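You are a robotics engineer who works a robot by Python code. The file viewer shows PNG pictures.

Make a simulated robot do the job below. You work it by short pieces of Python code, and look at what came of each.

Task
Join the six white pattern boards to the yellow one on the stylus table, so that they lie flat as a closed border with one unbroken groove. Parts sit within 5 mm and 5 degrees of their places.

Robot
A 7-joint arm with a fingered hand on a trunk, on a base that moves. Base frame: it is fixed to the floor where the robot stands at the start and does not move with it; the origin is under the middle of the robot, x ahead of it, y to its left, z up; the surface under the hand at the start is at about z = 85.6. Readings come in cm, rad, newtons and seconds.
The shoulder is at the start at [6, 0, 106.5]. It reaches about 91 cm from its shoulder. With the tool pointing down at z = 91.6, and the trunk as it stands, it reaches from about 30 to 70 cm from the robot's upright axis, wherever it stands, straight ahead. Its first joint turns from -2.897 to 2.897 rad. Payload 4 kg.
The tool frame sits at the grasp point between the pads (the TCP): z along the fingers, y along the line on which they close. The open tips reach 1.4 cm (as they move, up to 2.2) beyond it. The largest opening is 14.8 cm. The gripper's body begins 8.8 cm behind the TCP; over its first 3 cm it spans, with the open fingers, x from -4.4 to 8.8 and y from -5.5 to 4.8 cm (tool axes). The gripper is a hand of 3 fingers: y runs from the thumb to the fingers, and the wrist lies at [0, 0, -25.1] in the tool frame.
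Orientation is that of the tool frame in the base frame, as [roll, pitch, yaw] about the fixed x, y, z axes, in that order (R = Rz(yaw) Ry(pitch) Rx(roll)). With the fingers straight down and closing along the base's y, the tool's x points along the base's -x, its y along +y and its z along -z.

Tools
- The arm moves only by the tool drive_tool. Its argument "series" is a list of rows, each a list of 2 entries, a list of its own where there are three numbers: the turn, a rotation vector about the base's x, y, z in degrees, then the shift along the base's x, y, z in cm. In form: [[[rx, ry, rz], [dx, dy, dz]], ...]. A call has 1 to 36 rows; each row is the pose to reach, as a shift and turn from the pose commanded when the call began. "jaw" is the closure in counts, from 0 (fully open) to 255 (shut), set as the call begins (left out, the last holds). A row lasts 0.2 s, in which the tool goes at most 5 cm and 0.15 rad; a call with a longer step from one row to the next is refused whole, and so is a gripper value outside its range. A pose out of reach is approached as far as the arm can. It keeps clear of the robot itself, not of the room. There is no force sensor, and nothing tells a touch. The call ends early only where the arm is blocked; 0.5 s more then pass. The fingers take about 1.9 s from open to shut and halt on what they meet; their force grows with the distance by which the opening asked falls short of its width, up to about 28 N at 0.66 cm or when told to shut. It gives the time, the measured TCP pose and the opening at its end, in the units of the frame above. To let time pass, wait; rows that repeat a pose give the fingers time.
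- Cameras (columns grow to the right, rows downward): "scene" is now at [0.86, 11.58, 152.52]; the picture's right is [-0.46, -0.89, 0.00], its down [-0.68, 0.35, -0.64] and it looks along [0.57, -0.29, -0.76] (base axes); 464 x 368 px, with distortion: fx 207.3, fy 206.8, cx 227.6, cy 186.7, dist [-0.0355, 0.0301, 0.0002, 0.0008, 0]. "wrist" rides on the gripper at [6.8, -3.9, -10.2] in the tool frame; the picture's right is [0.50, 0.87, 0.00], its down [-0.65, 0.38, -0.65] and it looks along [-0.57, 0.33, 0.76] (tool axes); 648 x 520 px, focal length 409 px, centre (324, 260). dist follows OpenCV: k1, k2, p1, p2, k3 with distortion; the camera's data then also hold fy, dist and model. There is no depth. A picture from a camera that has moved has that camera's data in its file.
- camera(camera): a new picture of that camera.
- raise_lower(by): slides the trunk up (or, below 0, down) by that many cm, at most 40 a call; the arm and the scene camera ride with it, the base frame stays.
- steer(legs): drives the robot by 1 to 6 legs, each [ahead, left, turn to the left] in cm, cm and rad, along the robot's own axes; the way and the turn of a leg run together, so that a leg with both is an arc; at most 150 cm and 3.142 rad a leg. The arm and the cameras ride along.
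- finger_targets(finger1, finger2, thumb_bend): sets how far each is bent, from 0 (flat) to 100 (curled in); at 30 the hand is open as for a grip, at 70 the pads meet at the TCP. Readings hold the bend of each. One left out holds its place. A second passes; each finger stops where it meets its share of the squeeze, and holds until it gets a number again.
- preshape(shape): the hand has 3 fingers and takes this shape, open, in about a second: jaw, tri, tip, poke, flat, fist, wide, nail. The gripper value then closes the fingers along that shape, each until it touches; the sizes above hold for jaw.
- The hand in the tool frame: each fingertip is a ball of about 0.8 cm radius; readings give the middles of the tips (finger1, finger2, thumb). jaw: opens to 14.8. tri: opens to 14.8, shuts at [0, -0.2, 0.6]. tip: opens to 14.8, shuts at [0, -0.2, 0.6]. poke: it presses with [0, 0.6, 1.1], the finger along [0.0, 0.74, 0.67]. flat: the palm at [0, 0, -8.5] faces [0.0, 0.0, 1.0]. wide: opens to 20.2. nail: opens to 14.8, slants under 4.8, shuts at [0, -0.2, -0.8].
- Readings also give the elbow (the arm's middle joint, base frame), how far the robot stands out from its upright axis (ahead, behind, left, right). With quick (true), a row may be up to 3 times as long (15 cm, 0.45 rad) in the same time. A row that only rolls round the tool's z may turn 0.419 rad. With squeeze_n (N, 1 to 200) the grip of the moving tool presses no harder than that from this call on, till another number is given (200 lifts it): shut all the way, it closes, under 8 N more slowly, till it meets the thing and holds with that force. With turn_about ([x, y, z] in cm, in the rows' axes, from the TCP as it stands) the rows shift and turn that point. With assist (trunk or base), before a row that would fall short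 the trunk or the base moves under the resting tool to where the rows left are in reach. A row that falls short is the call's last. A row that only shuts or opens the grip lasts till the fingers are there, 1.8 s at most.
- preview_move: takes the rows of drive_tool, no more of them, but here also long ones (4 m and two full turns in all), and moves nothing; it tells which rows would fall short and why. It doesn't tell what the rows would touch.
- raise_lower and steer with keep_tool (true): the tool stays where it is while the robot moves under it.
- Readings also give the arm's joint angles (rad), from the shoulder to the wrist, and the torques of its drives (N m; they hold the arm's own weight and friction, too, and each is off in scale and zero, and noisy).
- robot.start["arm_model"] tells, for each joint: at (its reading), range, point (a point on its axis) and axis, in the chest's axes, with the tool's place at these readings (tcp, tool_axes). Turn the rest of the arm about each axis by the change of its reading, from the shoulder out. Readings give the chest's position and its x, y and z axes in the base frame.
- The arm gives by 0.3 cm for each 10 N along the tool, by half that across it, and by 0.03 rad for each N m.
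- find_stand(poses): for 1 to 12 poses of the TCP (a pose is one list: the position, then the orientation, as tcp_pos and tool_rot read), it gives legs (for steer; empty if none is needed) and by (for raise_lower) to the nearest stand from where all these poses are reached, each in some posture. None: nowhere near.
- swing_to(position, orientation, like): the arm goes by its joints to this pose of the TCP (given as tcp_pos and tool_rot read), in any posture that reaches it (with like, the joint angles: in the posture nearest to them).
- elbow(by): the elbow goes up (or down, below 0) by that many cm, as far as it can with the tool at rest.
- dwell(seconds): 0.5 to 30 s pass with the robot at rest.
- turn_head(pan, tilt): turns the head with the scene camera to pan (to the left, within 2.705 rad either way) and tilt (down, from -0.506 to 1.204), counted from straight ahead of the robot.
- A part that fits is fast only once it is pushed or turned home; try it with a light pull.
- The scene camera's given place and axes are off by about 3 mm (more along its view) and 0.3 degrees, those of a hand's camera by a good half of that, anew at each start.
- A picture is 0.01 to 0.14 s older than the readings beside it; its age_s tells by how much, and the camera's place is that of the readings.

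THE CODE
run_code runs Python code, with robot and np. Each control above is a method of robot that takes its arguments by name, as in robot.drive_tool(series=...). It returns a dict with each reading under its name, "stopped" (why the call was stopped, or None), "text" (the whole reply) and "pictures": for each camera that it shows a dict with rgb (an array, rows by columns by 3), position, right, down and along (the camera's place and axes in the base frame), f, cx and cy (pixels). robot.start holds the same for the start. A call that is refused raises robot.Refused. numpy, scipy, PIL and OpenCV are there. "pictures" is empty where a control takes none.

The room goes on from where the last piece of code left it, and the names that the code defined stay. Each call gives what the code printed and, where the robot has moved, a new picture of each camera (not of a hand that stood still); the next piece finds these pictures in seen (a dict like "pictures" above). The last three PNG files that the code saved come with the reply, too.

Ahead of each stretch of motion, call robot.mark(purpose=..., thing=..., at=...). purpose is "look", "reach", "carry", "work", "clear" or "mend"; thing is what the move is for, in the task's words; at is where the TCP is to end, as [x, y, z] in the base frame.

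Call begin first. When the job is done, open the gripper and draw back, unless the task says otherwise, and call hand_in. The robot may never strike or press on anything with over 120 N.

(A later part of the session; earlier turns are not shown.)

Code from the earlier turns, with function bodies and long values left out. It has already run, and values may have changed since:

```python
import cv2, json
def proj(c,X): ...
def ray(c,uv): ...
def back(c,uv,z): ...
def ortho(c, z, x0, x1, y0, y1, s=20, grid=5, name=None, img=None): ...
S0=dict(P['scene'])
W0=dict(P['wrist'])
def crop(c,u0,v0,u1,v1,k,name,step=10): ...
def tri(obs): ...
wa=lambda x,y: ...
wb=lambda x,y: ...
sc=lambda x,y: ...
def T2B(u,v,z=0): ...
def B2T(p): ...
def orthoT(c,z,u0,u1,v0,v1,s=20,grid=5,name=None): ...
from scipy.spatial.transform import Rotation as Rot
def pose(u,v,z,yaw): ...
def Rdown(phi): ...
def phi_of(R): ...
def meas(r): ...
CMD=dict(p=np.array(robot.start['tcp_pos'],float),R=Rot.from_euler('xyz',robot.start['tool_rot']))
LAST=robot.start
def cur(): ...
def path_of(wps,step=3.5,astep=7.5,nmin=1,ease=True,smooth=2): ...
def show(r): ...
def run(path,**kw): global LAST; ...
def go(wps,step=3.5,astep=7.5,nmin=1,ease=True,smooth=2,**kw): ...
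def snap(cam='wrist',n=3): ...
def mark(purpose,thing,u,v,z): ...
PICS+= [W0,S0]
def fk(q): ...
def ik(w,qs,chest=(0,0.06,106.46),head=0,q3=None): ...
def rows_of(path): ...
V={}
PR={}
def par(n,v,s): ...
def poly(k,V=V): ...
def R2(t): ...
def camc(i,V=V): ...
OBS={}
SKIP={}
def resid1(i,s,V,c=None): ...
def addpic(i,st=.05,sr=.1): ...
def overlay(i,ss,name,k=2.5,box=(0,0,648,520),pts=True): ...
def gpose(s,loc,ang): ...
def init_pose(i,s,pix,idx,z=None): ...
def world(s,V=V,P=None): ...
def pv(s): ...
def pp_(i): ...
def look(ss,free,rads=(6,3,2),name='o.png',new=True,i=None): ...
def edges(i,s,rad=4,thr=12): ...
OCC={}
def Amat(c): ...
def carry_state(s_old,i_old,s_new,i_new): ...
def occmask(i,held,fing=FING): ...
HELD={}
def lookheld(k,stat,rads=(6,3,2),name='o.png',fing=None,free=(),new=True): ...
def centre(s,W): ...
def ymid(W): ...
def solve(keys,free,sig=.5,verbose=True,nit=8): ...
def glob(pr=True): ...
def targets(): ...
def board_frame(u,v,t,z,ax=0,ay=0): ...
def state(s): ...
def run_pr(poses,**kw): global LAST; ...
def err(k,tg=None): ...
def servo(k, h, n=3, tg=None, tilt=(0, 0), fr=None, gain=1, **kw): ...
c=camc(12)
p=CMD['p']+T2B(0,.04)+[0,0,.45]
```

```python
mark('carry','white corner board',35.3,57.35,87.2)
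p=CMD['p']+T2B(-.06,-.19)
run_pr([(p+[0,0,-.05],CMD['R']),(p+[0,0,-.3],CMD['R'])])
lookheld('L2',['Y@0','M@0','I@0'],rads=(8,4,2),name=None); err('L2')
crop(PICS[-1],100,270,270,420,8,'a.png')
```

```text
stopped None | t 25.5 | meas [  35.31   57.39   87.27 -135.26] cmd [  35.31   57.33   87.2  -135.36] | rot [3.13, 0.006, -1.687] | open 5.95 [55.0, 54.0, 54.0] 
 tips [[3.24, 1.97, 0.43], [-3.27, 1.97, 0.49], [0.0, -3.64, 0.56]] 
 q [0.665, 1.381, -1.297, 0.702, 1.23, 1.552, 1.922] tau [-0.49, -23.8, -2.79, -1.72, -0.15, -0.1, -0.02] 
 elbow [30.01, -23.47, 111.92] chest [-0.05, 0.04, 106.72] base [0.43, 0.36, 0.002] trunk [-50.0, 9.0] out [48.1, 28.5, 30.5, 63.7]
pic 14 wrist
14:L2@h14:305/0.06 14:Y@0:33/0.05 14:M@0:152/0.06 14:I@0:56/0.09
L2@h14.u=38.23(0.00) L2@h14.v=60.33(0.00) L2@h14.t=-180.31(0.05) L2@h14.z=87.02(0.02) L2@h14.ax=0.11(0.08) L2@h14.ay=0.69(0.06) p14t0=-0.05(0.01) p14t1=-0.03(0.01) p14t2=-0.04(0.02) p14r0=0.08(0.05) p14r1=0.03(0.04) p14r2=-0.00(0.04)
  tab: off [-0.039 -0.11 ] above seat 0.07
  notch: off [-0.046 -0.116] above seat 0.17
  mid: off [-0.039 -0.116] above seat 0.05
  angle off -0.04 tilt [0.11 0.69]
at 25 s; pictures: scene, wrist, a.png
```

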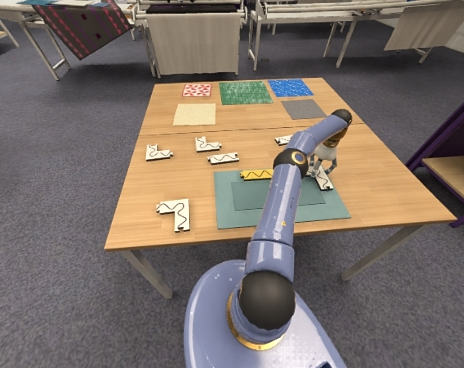

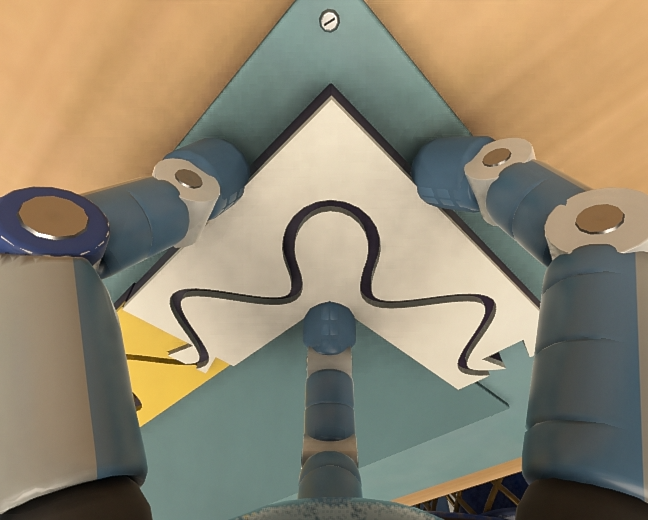

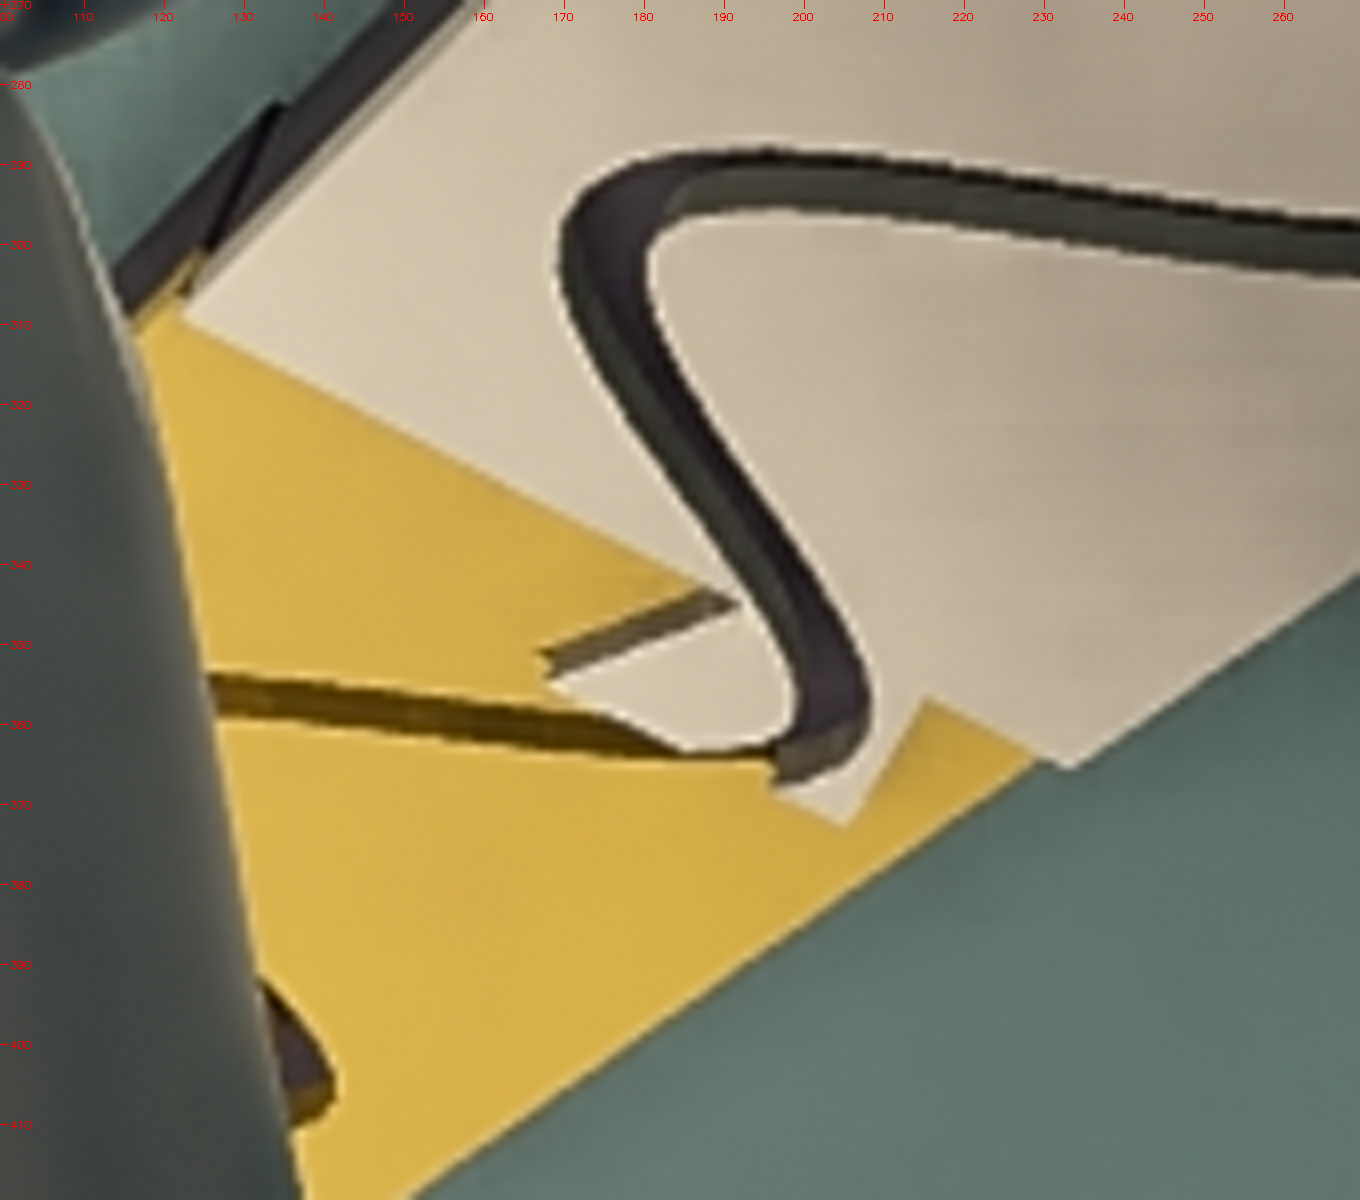

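```python
mark('clear','white corner board',35.3,57.35,96)
run_pr([(CMD['p']+[0,0,.05],CMD['R'])],jaw=105)
FING_O=np.zeros((520,648),np.uint8)
for pl in ([(0,180),(80,150),(82,125),(130,98),(175,105),(205,140),(200,180),(150,235),(70,275),(110,340),(143,470),(156,520),(0,520)],
           [(648,180),(608,150),(606,110),(500,97),(455,125),(455,170),(520,200),(588,262),(560,330),(528,470),(513,520),(648,520)],
           [(298,325),(312,305),(346,305),(360,325),(366,495),(430,510),(430,520),(228,520),(228,510),(294,495)]): cv2.fillPoly(FING_O,[np.array(pl,np.int32)],1)
lookheld('L2',['Y@0','M@0','I@0'],rads=(8,4,2),fing=FING_O); err('L2')
crop(PICS[-1],100,270,270,420,8,'a.png')
```

```text
stopped None | t 27.2 | meas [  35.27   57.36   87.26 -135.14] cmd [  35.31   57.33   87.25 -135.36] | rot [3.128, 0.006, -1.685] | open 9.12 [47.0, 42.0, 46.0] 
 tips [[4.38, 2.58, 0.63], [-5.25, 3.02, 0.58], [0.01, -5.14, 0.56]] 
 q [0.667, 1.382, -1.297, 0.698, 1.229, 1.555, 1.922] tau [0.26, -23.26, -2.75, -2.18, -0.01, 0.04, 0.09] 
 elbow [30.15, -23.18, 112.38] chest [-0.05, 0.04, 106.71] base [0.43, 0.36, 0.002] trunk [-50.0, 9.0] out [48.7, 28.5, 30.5, 63.7]
pic 15 wrist
15:L2@h15:419/0.05 15:Y@0:47/0.09 15:M@0:168/0.08 15:I@0:58/0.10
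L2@h15.u=38.27(0.00) L2@h15.v=60.43(0.00) L2@h15.t=179.97(0.03) L2@h15.z=86.85(0.02) L2@h15.ax=0.00(0.07) L2@h15.ay=0.12(0.05) p15t0=-0.06(0.01) p15t1=0.15(0.01) p15t2=-0.00(0.02) p15r0=0.09(0.04) p15r1=0.08(0.03) p15r2=0.05(0.02)
  tab: off [ 0.02  -0.073] above seat -0.11
  notch: off [ 0.061 -0.033] above seat -0.09
  mid: off [ 0.018 -0.037] above seat -0.12
  angle off 0.24 tilt [0.   0.12]
at 27 s; pictures: scene, wrist, o.png, a.png
```

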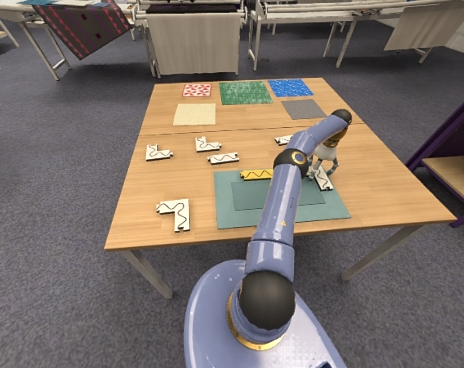

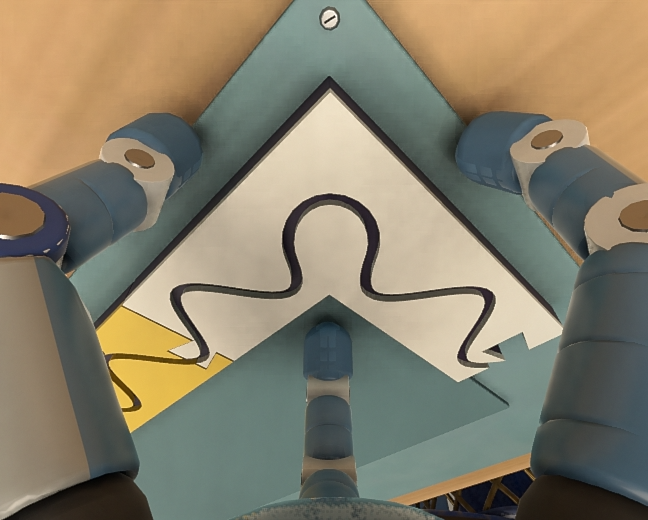

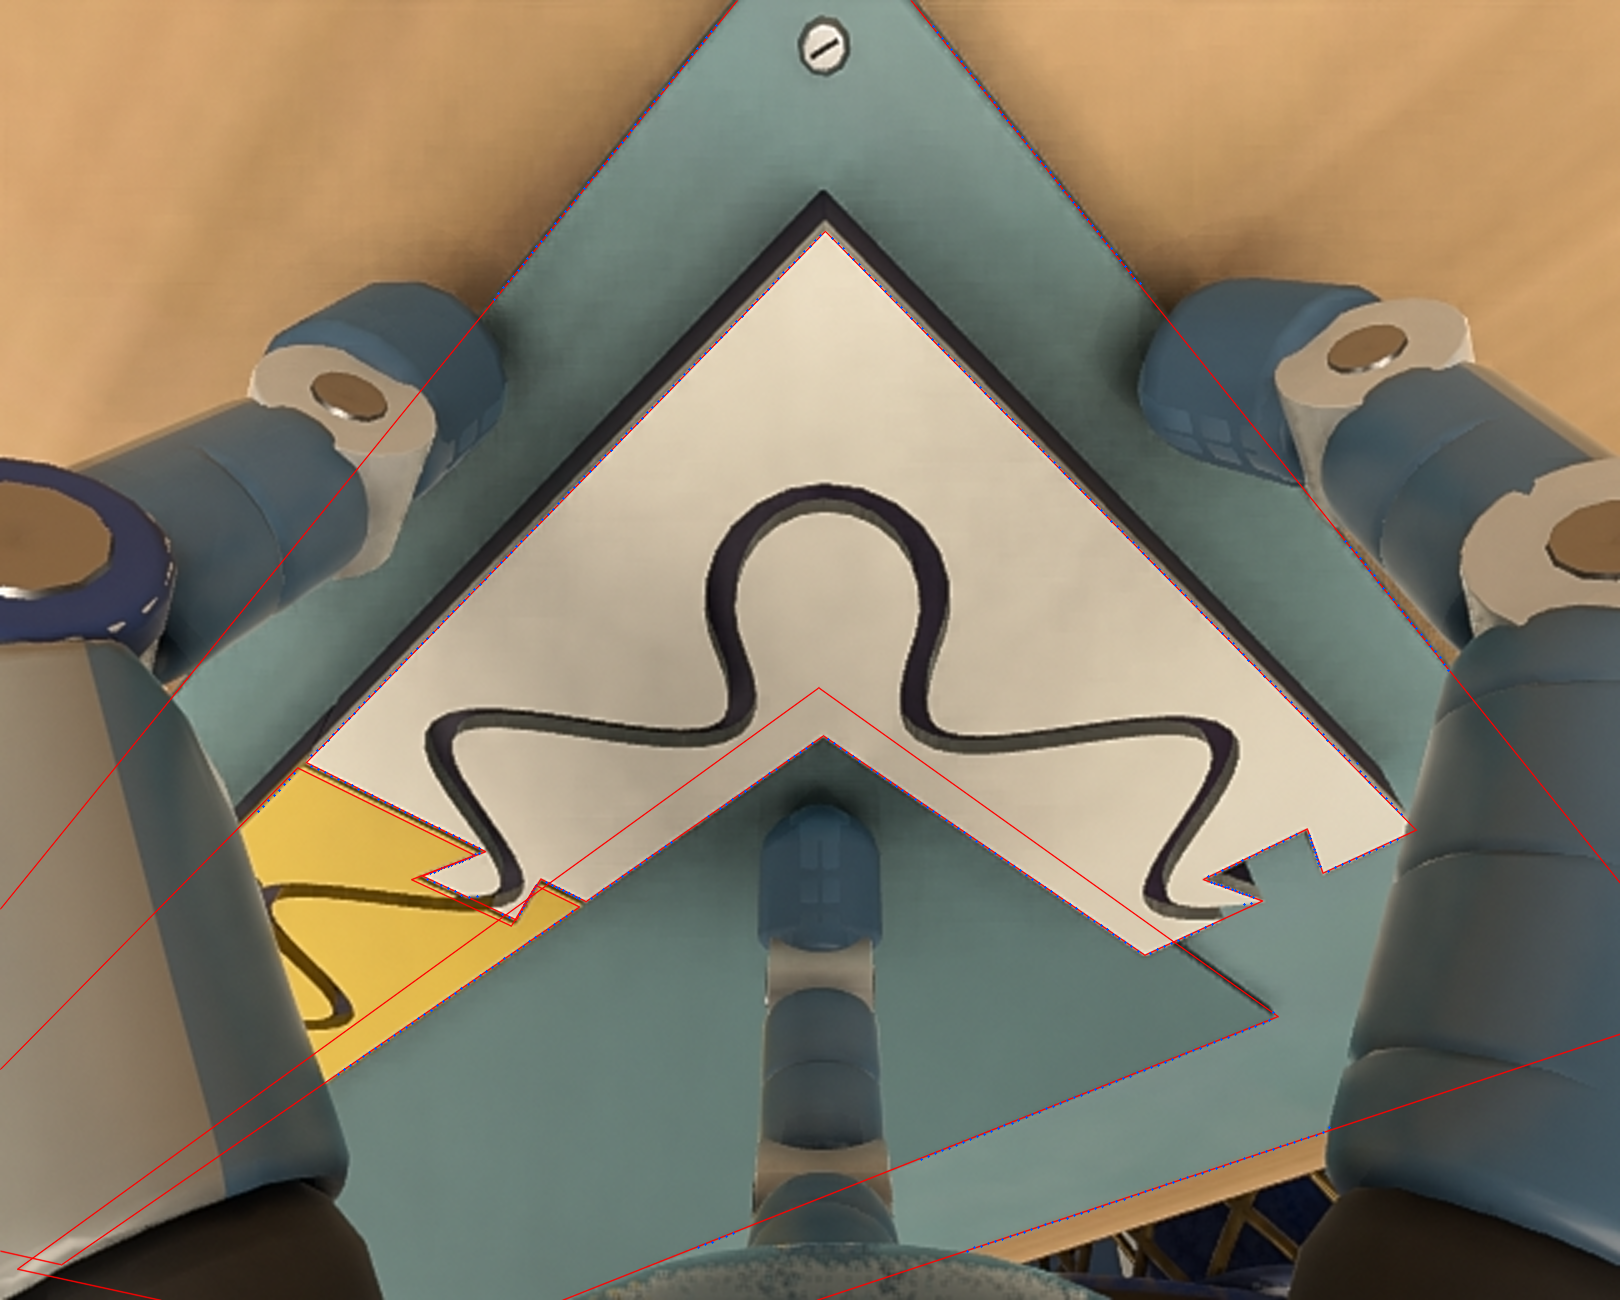

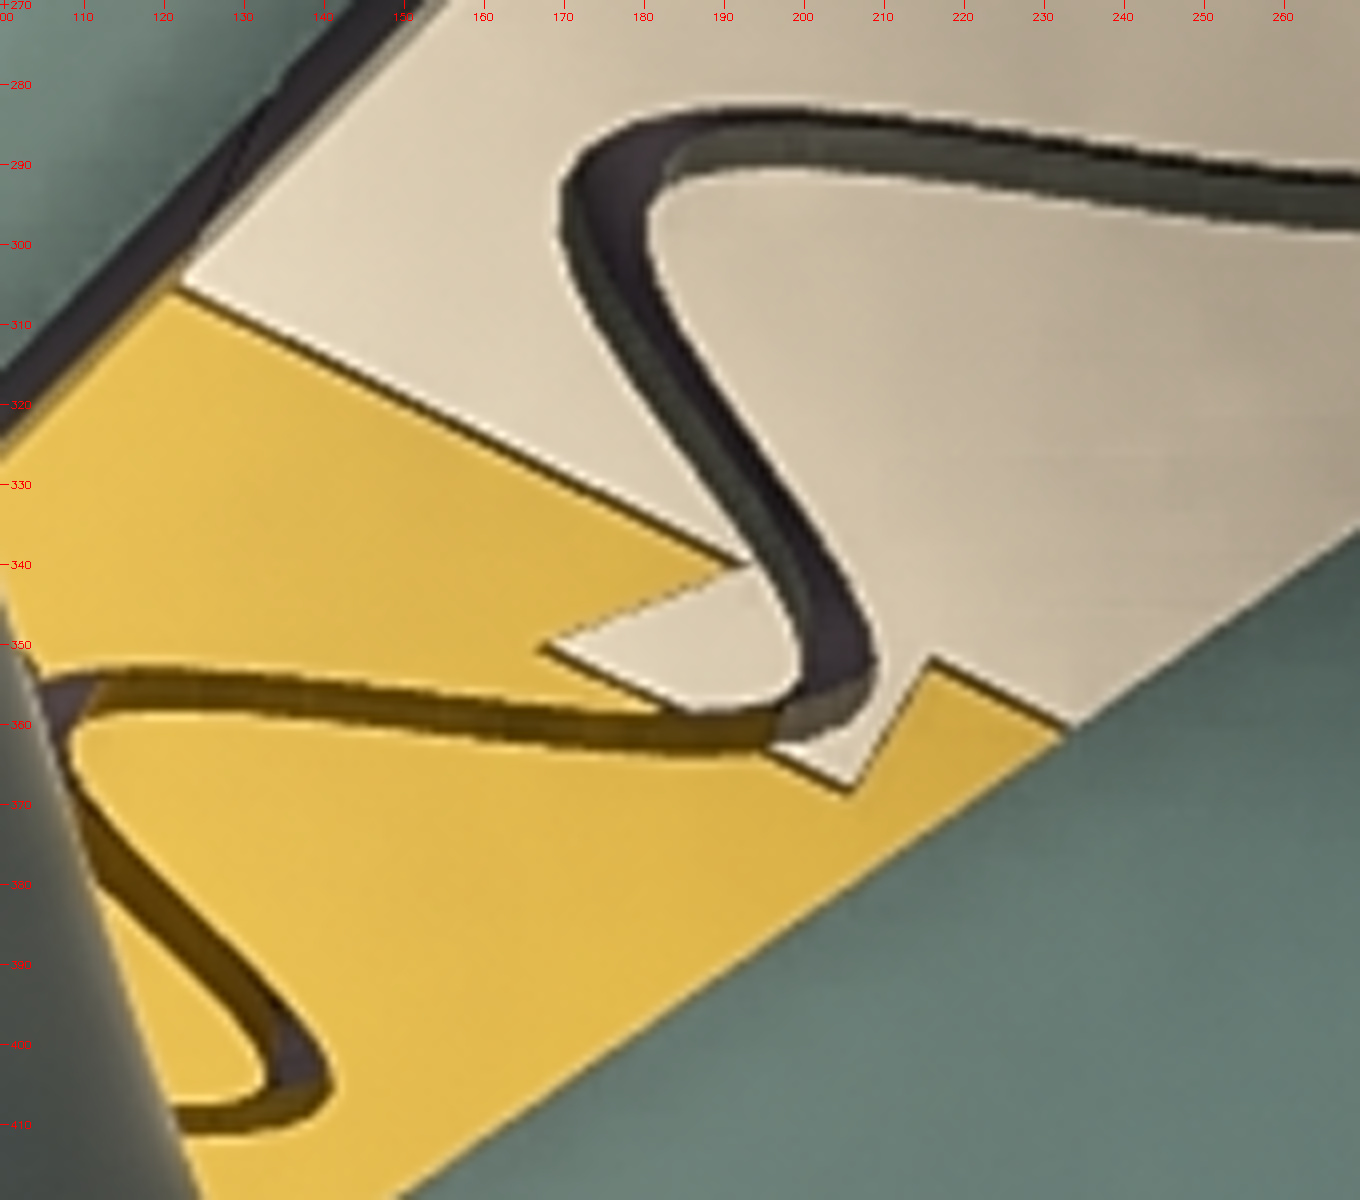

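```python
def seat(k,i,stat):
    s=HELD[k][0]; OBS.pop((i,s),None)
    for n in 'uvt': par(f'{k}@1.{n}',V[f'{s}.{n}'],1 if n!='t' else 5)
    for n in pv(s): V.pop(n); PR.pop(n)
    OCC[i]={x:FING_O for x in [k+'@1']+stat}
    for x in [k+'@1']+stat: edges(i,x,rad=3)
seat('L2',15,['Y@0','M@0','I@0'])
sd=glob(False)
for k in list(OBS): edges(*k,rad=2)
sd=glob()
print({n:round(V[n],3) for n in pv('L2@1')},targets()['L2'])
for s in ('h9','h10','h11','h12','h13','h14'):
    HELD['L2']=('L2@'+s,int(s[1:])); print(s); err('L2')
overlay(15,['L2@1','Y@0','I@0'],'a.png',k=8,box=(90,280,270,440))
overlay(0,['Y@0','I@0','M@0'],'b.png',k=6,box=(90,130,320,350))
```

```text
ct0=-0.16(0.06) cr0=-0.17(0.04) ct1=-0.15(0.09) cr1=-0.16(0.07) ct2=-0.02(0.11) cr2=0.13(0.08) zW=86.33(0.13) zY=86.93(0.13) zM=85.49(0.13) zI=85.74(0.13) w=5.19 d=1.32 nd=1.32 fl=0.79 bias=0.21 Y@0.u=27.15(0.04) Y@0.v=60.51(0.05) Y@0.t=179.76(0.10) Y.a=24.83(0.04) Y.b=0.00(0.50) Y.tc=1.97 Y.te=2.80(0.03) Y.nc=3.69 Y.ne=2.11 L3.a=11.36 L3.b=11.01 L3.tc=2.89(0.04) L3.te=1.96(0.06) L3.nc=1.99 L3.ne=2.95(0.04) L1.a=11.07 L1.b=13.77(0.04) L1.tc=2.60(0.06) L1.te=3.29(0.11) L1.nc=3.15(0.06) L1.ne=2.39(0.11) S1.a=13.21 S1.b=0.00(0.50) S1.tc=1.60 S1.te=2.08(0.03) S1.nc=2.58 S1.ne=3.43(0.03) S2.a=11.90(0.50) S2.b=0.00(0.50) S2.tc=3.10(0.30) S2.te=2.80(0.30) S2.nc=1.80(0.30) S2.ne=2.50(0.30) L4.a=11.32(0.03) L4.b=11.02(0.04) L4.tc=2.19 L4.te=1.78 L4.nc=3.18(0.05) L4.ne=2.78(0.09) L2.a=11.05 L2.b=13.73 L2.tc=3.69 L2.te=1.88 L2.nc=2.19 L2.ne=1.93 M@0.u=-10.80(0.05) M@0.v=33.67(0.05) M@0.t=-0.24(0.10) M.a=50.84(0.07) M.b=28.87(0.04) I@0.u=-3.65(0.04) I@0.v=40.72(0.04) I@0.t=-0.24(0.10) I.a=36.60(0.05) I.b=14.69
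{'L2@1.u': 38.31, 'L2@1.v': 60.488, 'L2@1.t': 179.922} (np.float64(38.240827256132064), np.float64(60.4632270257152), 179.76061104956375)
h9
  tab: off [-0.048 -0.001] above seat 2.1
  notch: off [-0.052 -0.005] above seat 2.04
  mid: off [-0.048 -0.005] above seat 2.09
  angle off -0.03 tilt [ 0.08 -0.28]
h10
  tab: off [ 0.021 -0.042] above seat 1.34
  notch: off [ 0.012 -0.051] above seat 1.35
  mid: off [ 0.022 -0.051] above seat 1.32
  angle off -0.06 tilt [0.12 0.17]
h11
  tab: off [ 0.124 -0.026] above seat 0.19
  notch: off [ 0.134 -0.017] above seat 0.18
  mid: off [ 0.124 -0.017] above seat 0.12
  angle off 0.06 tilt [0.45 0.41]
h12
  tab: off [ 0.089 -0.032] above seat 0.16
  notch: off [ 0.11  -0.011] above seat 0.26
  mid: off [ 0.087 -0.013] above seat 0.1
  angle off 0.13 tilt [0.3  0.91]
h13
  tab: off [ 0.106 -0.018] above seat 0.25
  notch: off [0.275 0.153] above seat 0.41
  mid: off [0.093 0.138] above seat 0.26
  angle off 1.03 tilt [-0.15  0.83]
h14
  tab: off [ 0.017 -0.061] above seat 0.15
  notch: off [ 0.008 -0.07 ] above seat 0.23
  mid: off [ 0.018 -0.069] above seat 0.12
  angle off -0.06 tilt [0.1  0.63]
at 27 s; pictures: a.png, b.png
```

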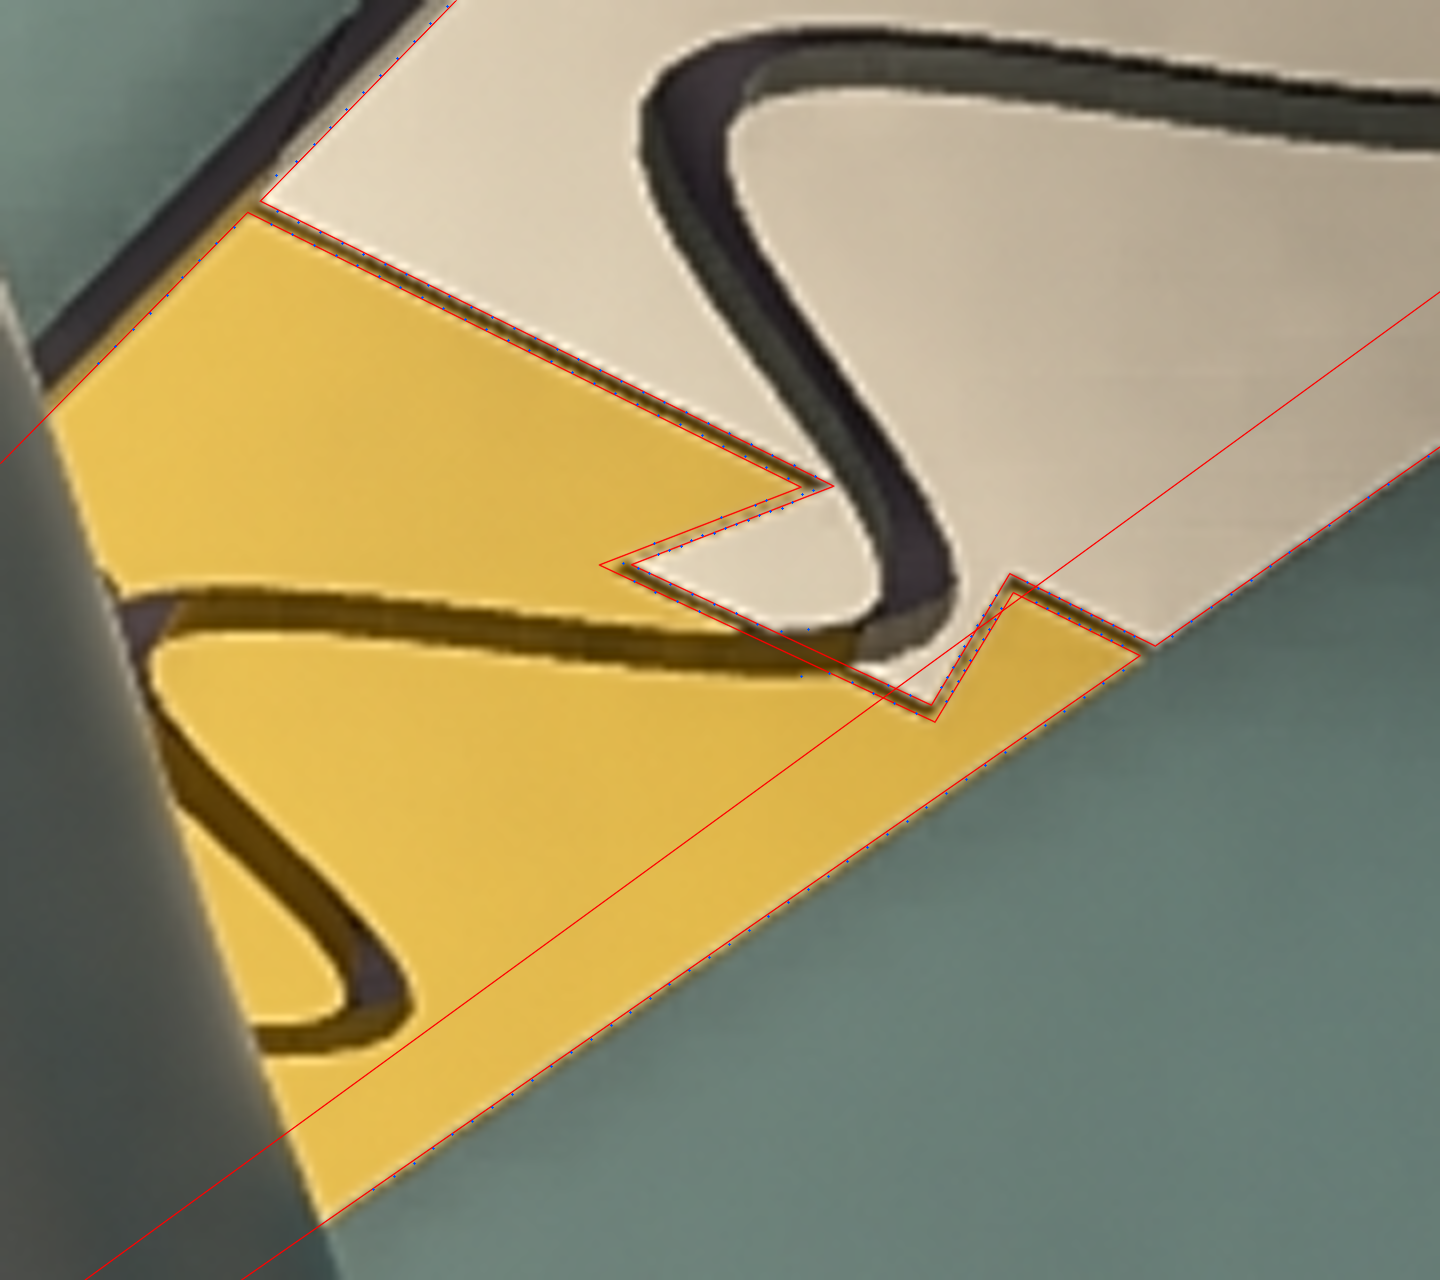

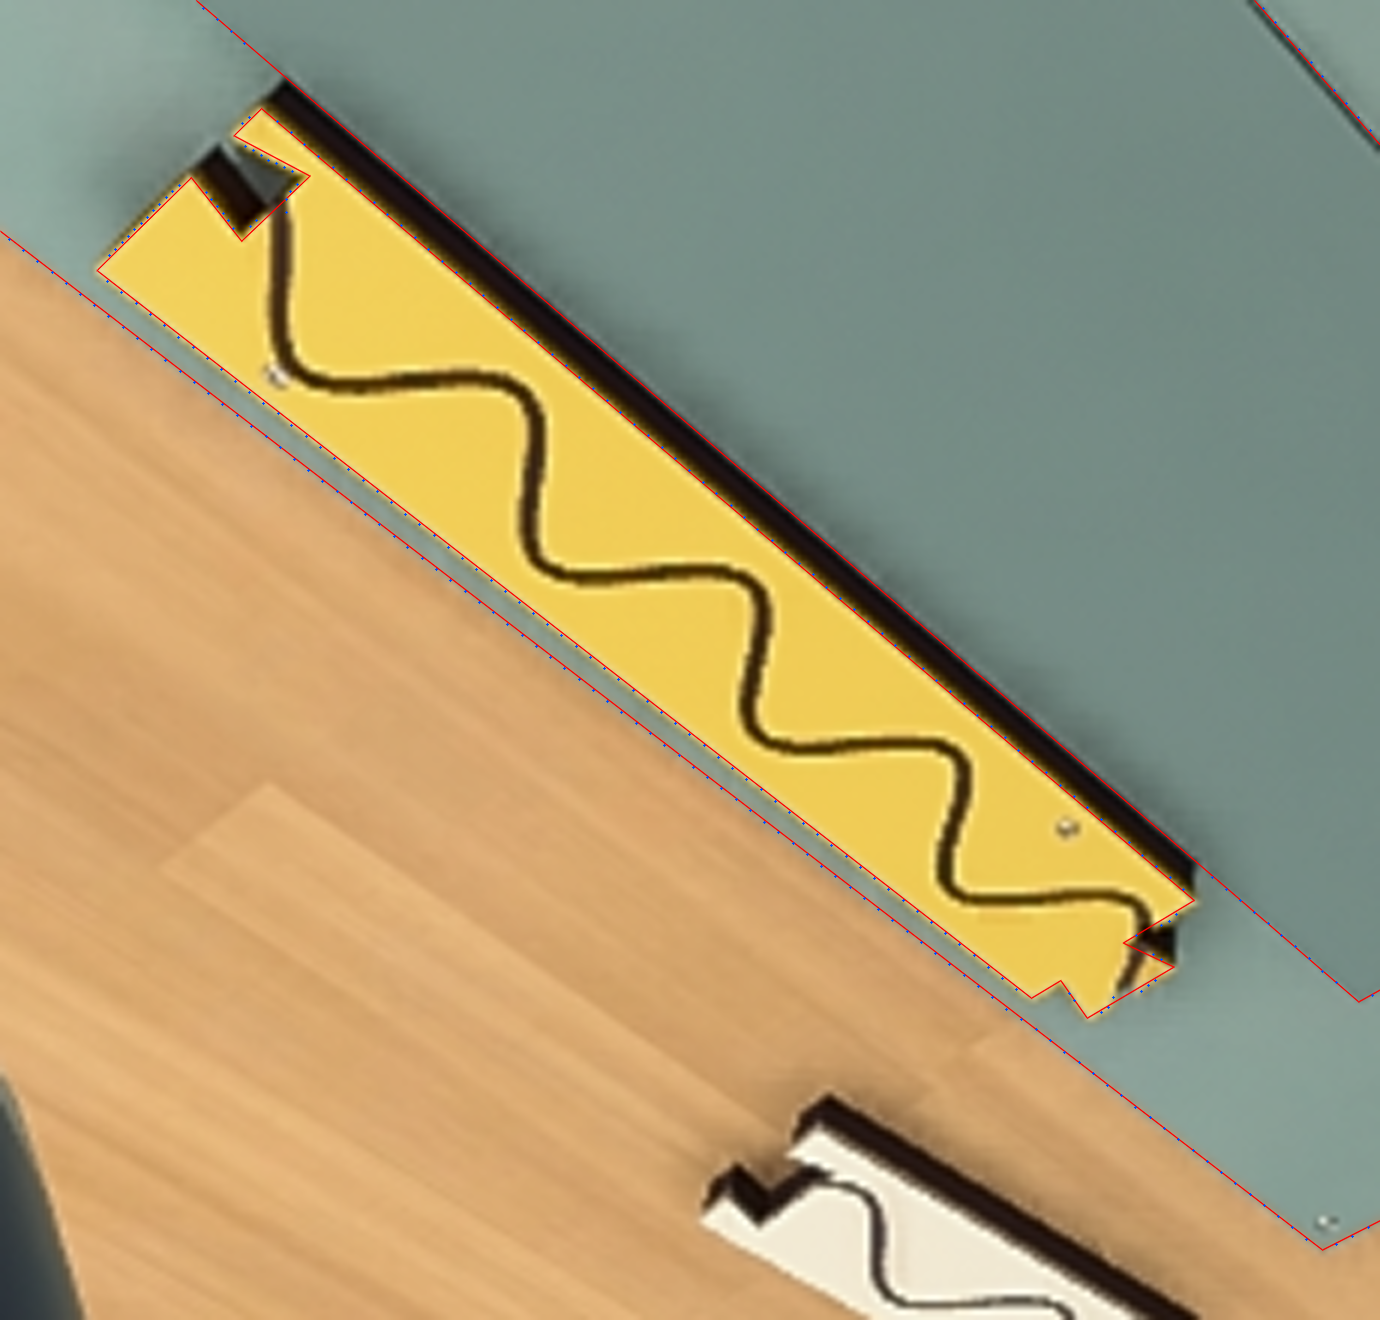

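```python
SKIP[(15,'Y@0')]=(8,10); SKIP[(15,'L2@1')]=(2,4)
GB={(15,'Y@0'):(7,9,11),(15,'L2@1'):(1,3,5)}; par('gb',0,.5)
def resid1(i,s,V,c=None):
    o=OBS[(i,s)]; U=proj(c or camc(i,V),world(s,V)); e=o[:,0].astype(int); A=U[e];B=U[(e+1)%len(U)]
    t=B-A; t/=np.linalg.norm(t,axis=1)[:,None]; n=np.stack([t[:,1],-t[:,0]],1); n*=np.sign((n*o[:,3:]).sum(1))[:,None]
    return ((o[:,1:3]-A)*n).sum(1)-V['bias']-V['gb']*np.isin(e,GB.get((i,s),()))
PR['gb']=(-.3,.1); V['gb']=-.3
for k in SKIP: edges(*k,rad=2)
sd=glob(); print({n:round(V[n],3) for n in pv('L2@1')},targets()['L2'])
def trunk(by,**kw):
    global LAST
    z0=LAST['chest position'][2]; r=robot.raise_lower(by=by,**kw); LAST=r
    if not kw.get('keep_tool'): CMD['p']=CMD['p']+[0,0,r['chest position'][2]-z0]
    show(r); return r
mark('clear','white corner board',35.3,57.35,96)
r=trunk(LAST['trunk travel left (down, up)'][1])
mark('reach','white corner board',-39.6,76.7,87)
r=go([(17,52,106,-105)],step=3,astep=7,jaw=70)
c=snap(); addpic(len(PICS)-1); crop(c,140,300,540,520,4,'a.png',20)
```

```text
ct0=-0.18(0.06) cr0=-0.17(0.04) ct1=-0.16(0.09) cr1=-0.14(0.07) ct2=-0.04(0.11) cr2=0.11(0.08) zW=86.33(0.13) zY=86.93(0.13) zM=85.49(0.13) zI=85.74(0.13) w=5.19 d=1.32 nd=1.32 fl=0.79 bias=0.20 Y@0.u=27.17(0.04) Y@0.v=60.52(0.05) Y@0.t=179.79(0.10) Y.a=24.87(0.04) Y.b=0.00(0.50) Y.tc=1.97 Y.te=2.81(0.03) Y.nc=3.67 Y.ne=1.99(0.04) L3.a=11.36 L3.b=11.02 L3.tc=2.89(0.04) L3.te=1.96(0.06) L3.nc=1.99 L3.ne=2.95(0.04) L1.a=11.08 L1.b=13.77(0.04) L1.tc=2.60(0.06) L1.te=3.29(0.11) L1.nc=3.15(0.06) L1.ne=2.39(0.11) S1.a=13.21 S1.b=0.00(0.50) S1.tc=1.60 S1.te=2.08(0.03) S1.nc=2.59 S1.ne=3.43(0.03) S2.a=11.90(0.50) S2.b=0.00(0.50) S2.tc=3.10(0.30) S2.te=2.80(0.30) S2.nc=1.80(0.30) S2.ne=2.50(0.30) L4.a=11.34(0.03) L4.b=11.03(0.04) L4.tc=2.20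 L4.te=1.79 L4.nc=3.18(0.05) L4.ne=2.78(0.09) L2.a=11.06 L2.b=13.74 L2.tc=3.69 L2.te=1.89 L2.nc=2.20 L2.ne=1.93 M@0.u=-10.78(0.05) M@0.v=33.65(0.05) M@0.t=-0.21(0.10) M.a=50.84(0.07) M.b=28.88(0.04) I@0.u=-3.64(0.04) I@0.v=40.71(0.04) I@0.t=-0.21(0.10) I.a=36.60(0.05) I.b=14.70 gb=-0.36(0.07)
{'L2@1.u': 38.314, 'L2@1.v': 60.507, 'L2@1.t': 179.963} (np.float64(38.272392681198), np.float64(60.48310083642476), 179.7896757237523)
stopped None | t 28.8 | meas [  35.25   57.33   96.16 -135.14] cmd [  35.31   57.33   96.03 -135.36] | rot [3.13, 0.004, -1.685] | open 8.75 [47.0, 46.0, 46.0] 
 tips [[4.38, 2.58, 0.63], [-4.47, 2.6, 0.62], [-0.02, -5.23, 0.68]] 
 q [0.661, 1.375, -1.286, 0.714, 1.218, 1.545, 1.916] tau [-0.09, -26.13, -3.24, -2.82, -0.03, 0.13, 0.04] 
 elbow [30.26, -23.17, 121.05] chest [-0.08, 0.02, 115.49] base [0.43, 0.36, 0.002] trunk [-59.0, 0.0] out [48.7, 28.5, 30.5, 63.7]
stopped None | t 31.1 | meas [  17.15   51.96  106.11 -104.95] cmd [  17.   52.  106. -105.] | rot [-3.14, -0.006, -1.158] | open 10.35 [41.0, 41.0, 42.0] 
 tips [[5.28, 3.08, 0.59], [-5.29, 3.08, 0.66], [-0.03, -6.25, 0.66]] 
 q [-0.019, 1.031, -1.436, 1.539, 1.025, 1.468, 1.274] tau [0.38, -17.52, -4.47, -4.21, -0.01, 0.13, 0.07] 
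 elbow [35.2, -3.03, 132.37] chest [-0.09, 0.03, 115.54] base [0.43, 0.36, 0.002] trunk [-59.0, 0.0] out [51.1, 28.5, 30.5, 43.1]
pic 16 wrist
at 31 s; pictures: scene, wrist, a.png
```

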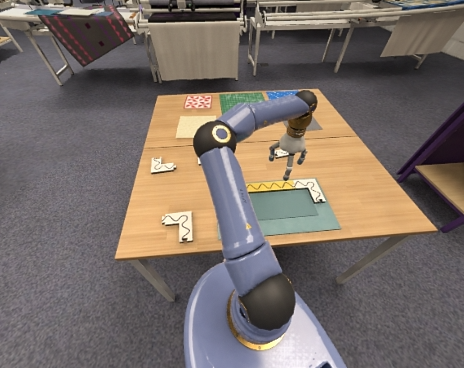

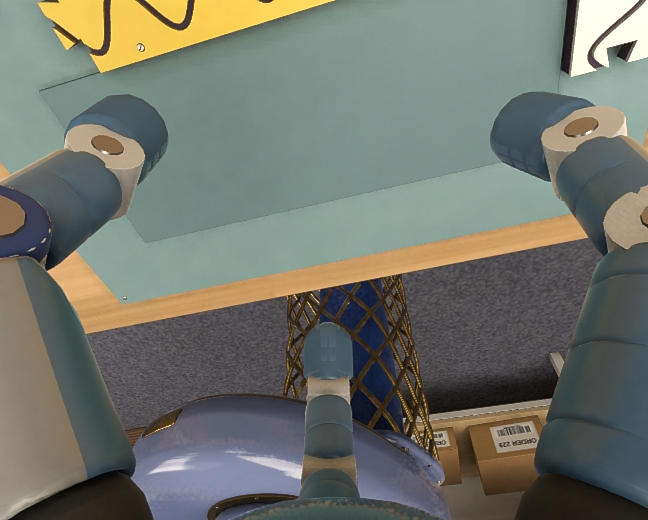

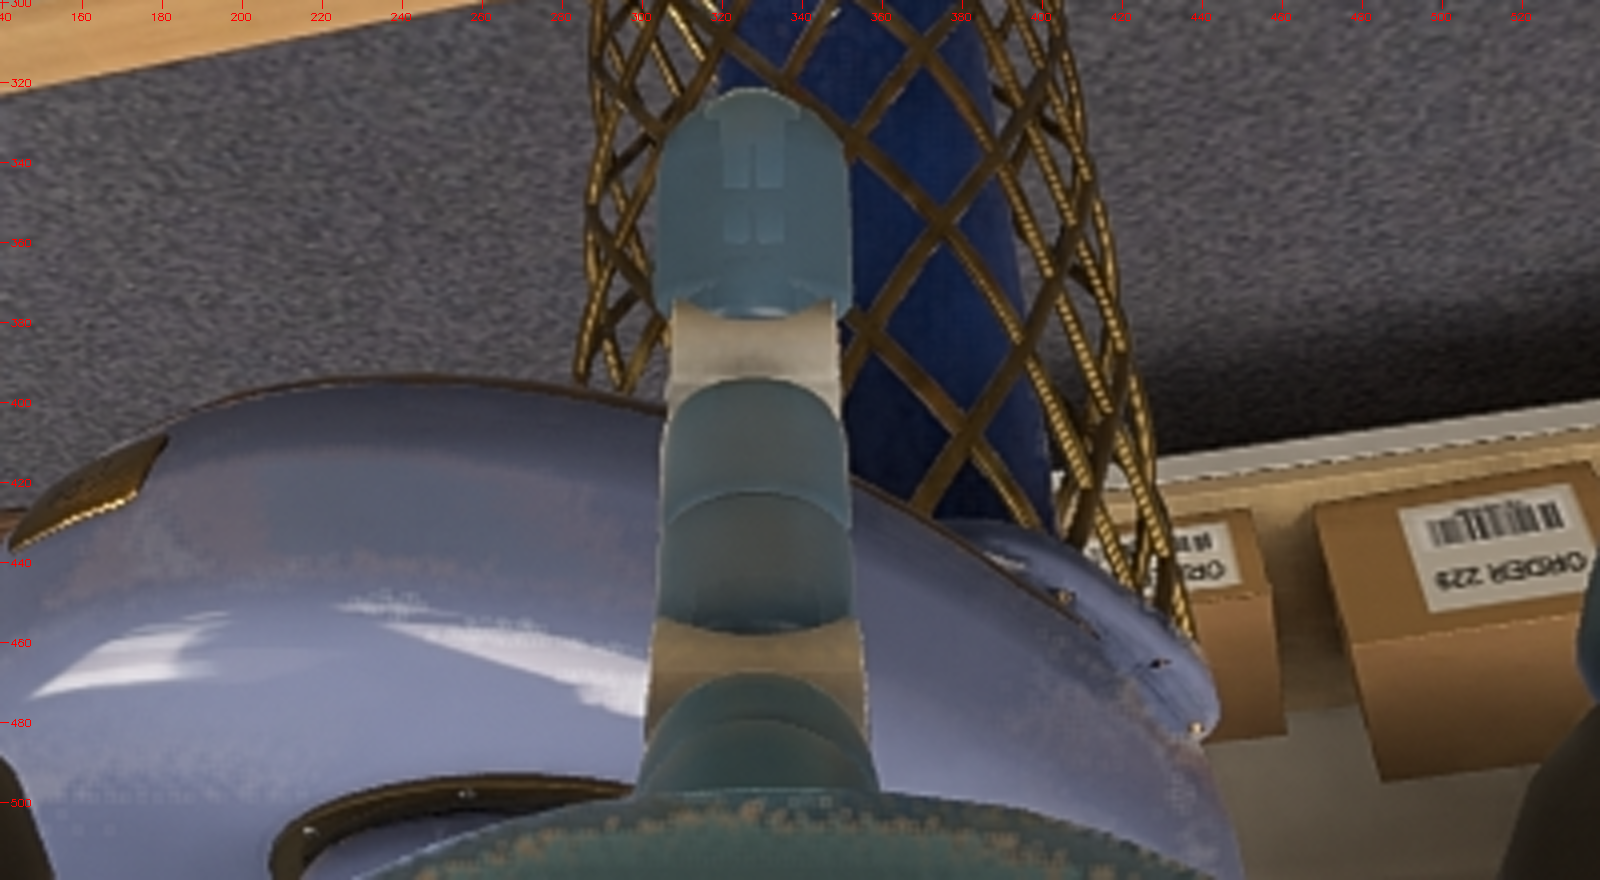

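```python
c=camc(16)
for uv in [(150,427),(160,414),(185,403),(215,395),(245,393),(285,396),(305,401),(352,418),(375,428),(414,457)]:
    print(uv,[back(c,[uv],z)[0,:2].round(1).tolist() for z in (86,88,90,92,94,96)])
print('column')
for uv in [(286,300),(404,300),(345,300),(286,380),(424,400),(355,390),(444,478),(400,432)]:
    r_=ray(c,[uv])[0]; print(uv,[(c['position']+r_*(y-c['position'][1])/r_[1]).round(1).tolist() for y in (-8,0,8)])
sc_=seen['scene']
print([back(sc_,[uv],97)[0,:2].round(1).tolist() for uv in [(236,259),(215,263),(198,283),(184,330),(185,367),(345,365),(315,318),(293,293)]])
print(sc_['position'])
```

```text
(150, 427) [[16.6, 16.5], [18.7, 12.8], [20.8, 9.1], [23.0, 5.4], [25.1, 1.7], [27.2, -2.0]]
(160, 414) [[18.2, 12.3], [20.2, 8.8], [22.2, 5.4], [24.2, 2.0], [26.2, -1.4], [28.2, -4.8]]
(185, 403) [[18.0, 7.1], [20.0, 4.0], [22.1, 0.9], [24.1, -2.1], [26.1, -5.2], [28.1, -8.3]]
(215, 395) [[17.0, 2.3], [19.0, -0.5], [21.1, -3.3], [23.2, -6.0], [25.3, -8.8], [27.4, -11.5]]
(245, 393) [[14.9, -1.4], [17.1, -3.9], [19.3, -6.4], [21.6, -8.9], [23.8, -11.4], [26.0, -13.9]]
(285, 396) [[11.0, -5.2], [13.5, -7.5], [16.0, -9.7], [18.5, -12.0], [21.0, -14.2], [23.5, -16.5]]
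(305, 401) [[8.4, -6.6], [11.1, -8.8], [13.7, -10.9], [16.4, -13.1], [19.0, -15.3], [21.7, -17.4]]
(352, 418) [[0.6, -9.2], [3.8, -11.2], [7.0, -13.2], [10.1, -15.2], [13.3, -17.2], [16.5, -19.2]]
(375, 428) [[-4.0, -10.3], [-0.5, -12.2], [3.0, -14.2], [6.5, -16.1], [10.0, -18.0], [13.4, -19.9]]
(414, 457) [[-16.3, -10.3], [-12.0, -12.2], [-7.7, -14.1], [-3.4, -16.1], [0.9, -18.0], [5.2, -19.9]]
column
(286, 300) [[15.5, -8.0, 73.0], [7.1, 0.0, 62.0], [-1.4, 8.0, 50.9]]
(404, 300) [[-32.5, -8.0, 36.2], [-53.2, 0.0, 15.8], [-73.9, 8.0, -4.5]]
(345, 300) [[-1.3, -8.0, 60.1], [-14.1, 0.0, 45.8], [-26.8, 8.0, 31.5]]
(286, 380) [[14.2, -8.0, 86.2], [5.4, 0.0, 78.5], [-3.4, 8.0, 70.9]]
(424, 400) [[-31.9, -8.0, 67.5], [-52.4, 0.0, 55.0], [-72.9, 8.0, 42.6]]
(355, 390) [[-2.7, -8.0, 79.3], [-15.8, 0.0, 69.9], [-28.9, 8.0, 60.5]]
(444, 478) [[-33.8, -8.0, 83.3], [-54.9, 0.0, 75.0], [-75.9, 8.0, 66.6]]
(400, 432) [[-17.2, -8.0, 80.7], [-34.0, 0.0, 71.6], [-50.8, 8.0, 62.5]]
[[21.5, -1.9], [23.4, 4.5], [20.3, 11.5], [11.2, 19.0], [4.3, 21.2], [-12.4, -12.7], [-2.2, -13.0], [5.4, -11.7]]
[  0.87  11.6  161.59]
at 31 s; pictures: none, as the robot has not moved
```

```python
print('legs',back(S0,[(168,297)],0).round(1),back(PICS[3],[(346,277)],0).round(1), B2T(back(S0,[(168,297)],0)).round(1),B2T(back(PICS[3],[(346,277)],0)).round(1))
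print('leg top',back(S0,[(127,250)],76).round(1))
for z in (5,15,25,35): print(z,back(W0,[(405,10),(410,35),(440,62),(480,82),(510,73),(535,70),(560,57),(543,18),(400,23),(438,70),(488,86)],z)[:,:2].round(0).tolist())
sc_=snap('scene'); crop(sc_,90,215,464,368,4,'a.png',20)
```

```text
legs [[47.5 32.5  0. ]] [[  2.5 -83.4   0. ]] [[-47.6  32.4]] [[76.7 32.8]]
leg top [[47.5 31.4 76. ]]
5 [[22.0, -9.0], [26.0, -4.0], [27.0, 7.0], [25.0, 20.0], [19.0, 26.0], [15.0, 32.0], [9.0, 35.0], [5.0, 23.0], [25.0, -8.0], [29.0, 8.0], [25.0, 23.0]]
15 [[21.0, -11.0], [25.0, -7.0], [26.0, 3.0], [24.0, 16.0], [19.0, 21.0], [15.0, 26.0], [10.0, 29.0], [6.0, 18.0], [24.0, -11.0], [28.0, 4.0], [24.0, 18.0]]
25 [[21.0, -14.0], [24.0, -10.0], [25.0, -0.0], [24.0, 11.0], [18.0, 16.0], [15.0, 20.0], [10.0, 23.0], [7.0, 13.0], [23.0, -13.0], [26.0, 1.0], [23.0, 13.0]]
35 [[20.0, -16.0], [23.0, -12.0], [24.0, -4.0], [23.0, 6.0], [18.0, 11.0], [15.0, 15.0], [11.0, 17.0], [7.0, 8.0], [22.0, -16.0], [25.0, -3.0], [22.0, 8.0]]
pic 17 scene
at 31 s; pictures: a.png
```

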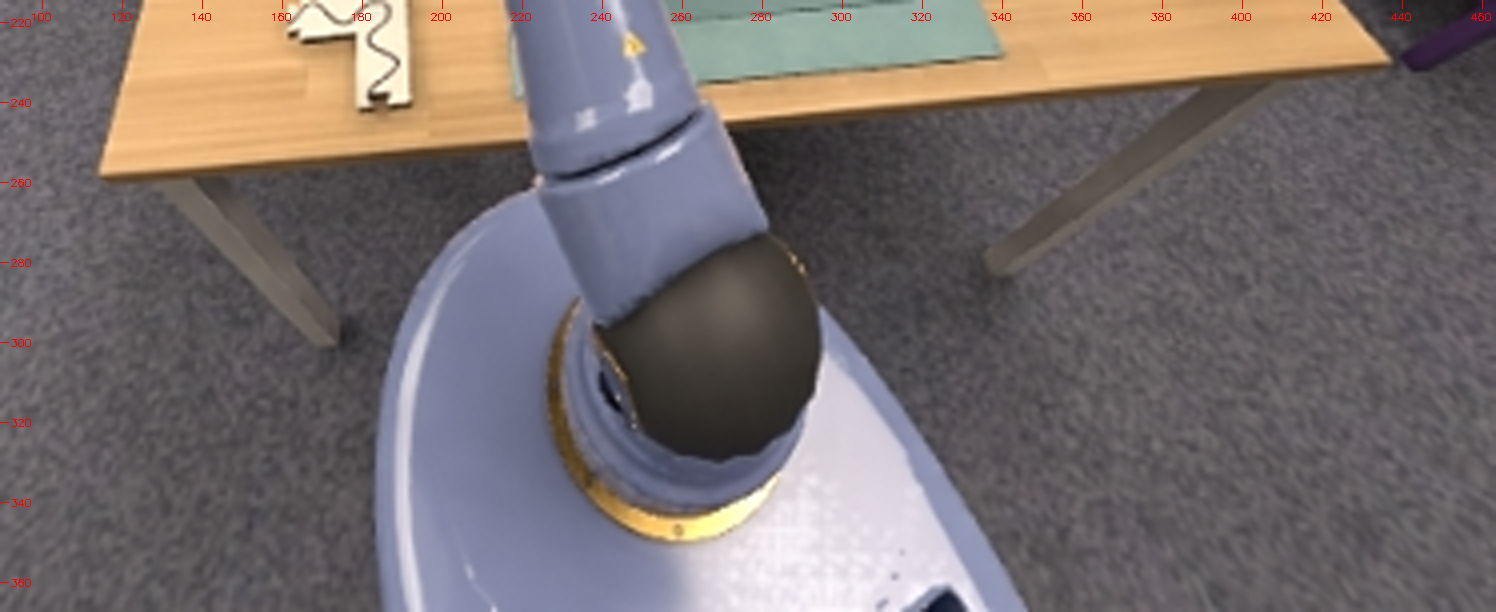

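```python
STAND=0; PST={}
def camc(i,V=V):
    c=PICS[i]; A=np.stack([c['right'],c['down'],c['along']],1); U,_,Vt=np.linalg.svd(A); A=U@Vt
    g=lambda n:np.array([V.get(f'{n}{j}',0) for j in range(3)])
    p=c['position']+A@g('ct')+g(f'p{i}t'); A=Rot.from_rotvec(g(f'p{i}r'),degrees=True).as_matrix()@A@Rot.from_rotvec(g('cr'),degrees=True).as_matrix()
    if PST.get(i):
        o=g(f'cs{PST[i]}_'); Rz=Rot.from_euler('z',o[2],degrees=True).as_matrix(); b=np.array([*c['read']['robot x, y, heading'][:2],0])
        p=b+Rz@(p-b)+[o[0],o[1],0]; A=Rz@A
    d=dict(c); d.update(position=p,right=A[:,0],down=A[:,1],along=A[:,2],cx=c['cx']-.5,cy=c['cy']-.5); return d
def addpic(i,st=.07,sr=.1):
    PST[i]=STAND
    for j in range(3): par(f'p{i}t{j}',0,st); par(f'p{i}r{j}',0,sr)
def base(legs,**kw):
    global LAST,STAND
    a=LAST; r=robot.steer(legs=legs,**kw); LAST=r; STAND+=1
    for j in range(3): par(f'cs{STAND}_{j}',0,.5)
    if not kw.get('keep_tool'):
        dh=np.arctan2(r['chest axes'][0][1],r['chest axes'][0][0])-np.arctan2(a['chest axes'][0][1],a['chest axes'][0][0])
        dh=r['robot x, y, heading'][2]-a['robot x, y, heading'][2]
        D=Rot.from_euler('z',dh); CMD['p']=np.array(r['chest position'])+D.apply(CMD['p']-np.array(a['chest position'])); CMD['R']=D*CMD['R']; CMD['phi']+=np.degrees(dh)
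    show(r)
    if r['stopped']: print(r['text'])
    return r
u,v,ph=gpose('L4@0',(3.17,3.17),45); print(u,v,ph)
mark('reach','white corner board',u,v,86.8)
r=base([[18.9,2.0,0]])
pth=path_of([(-15,72,101,-20),(u,v,94,ph)],step=3.5,astep=7.5)
t=robot.preview_move(series=rows_of(pth))['text']; print(len(pth),t)
```

```text
-39.40967004998238 76.54030228390621 49.983256217140415
stopped None | t 33.1 | meas [   8.66   68.77  106.04 -105.12] cmd [   8.38   69.08  106.02 -105.  ] | rot [3.139, -0.003, -1.161] | open 10.35 [41.0, 41.0, 42.0] 
 tips [[5.28, 3.08, 0.59], [-5.29, 3.08, 0.66], [-0.03, -6.25, 0.66]] 
 q [-0.019, 1.031, -1.436, 1.539, 1.023, 1.47, 1.276] tau [-0.09, -18.63, -4.45, -3.84, 0.09, 0.05, -0.04] 
 elbow [54.01, -1.24, 132.67] chest [18.96, 1.82, 115.56] base [18.59, 1.72, 0.002] trunk [-59.1, -0.1] out [51.0, 32.7, 30.5, 43.2]
23 every row is in reach
fingertips at the last pose, as now bent (base frame): [[88.5, 13.9, 93.5], [88.2, 3.3, 93.5], [79.1, 8.8, 93.5]]
at 33 s; pictures: scene, wrist
```

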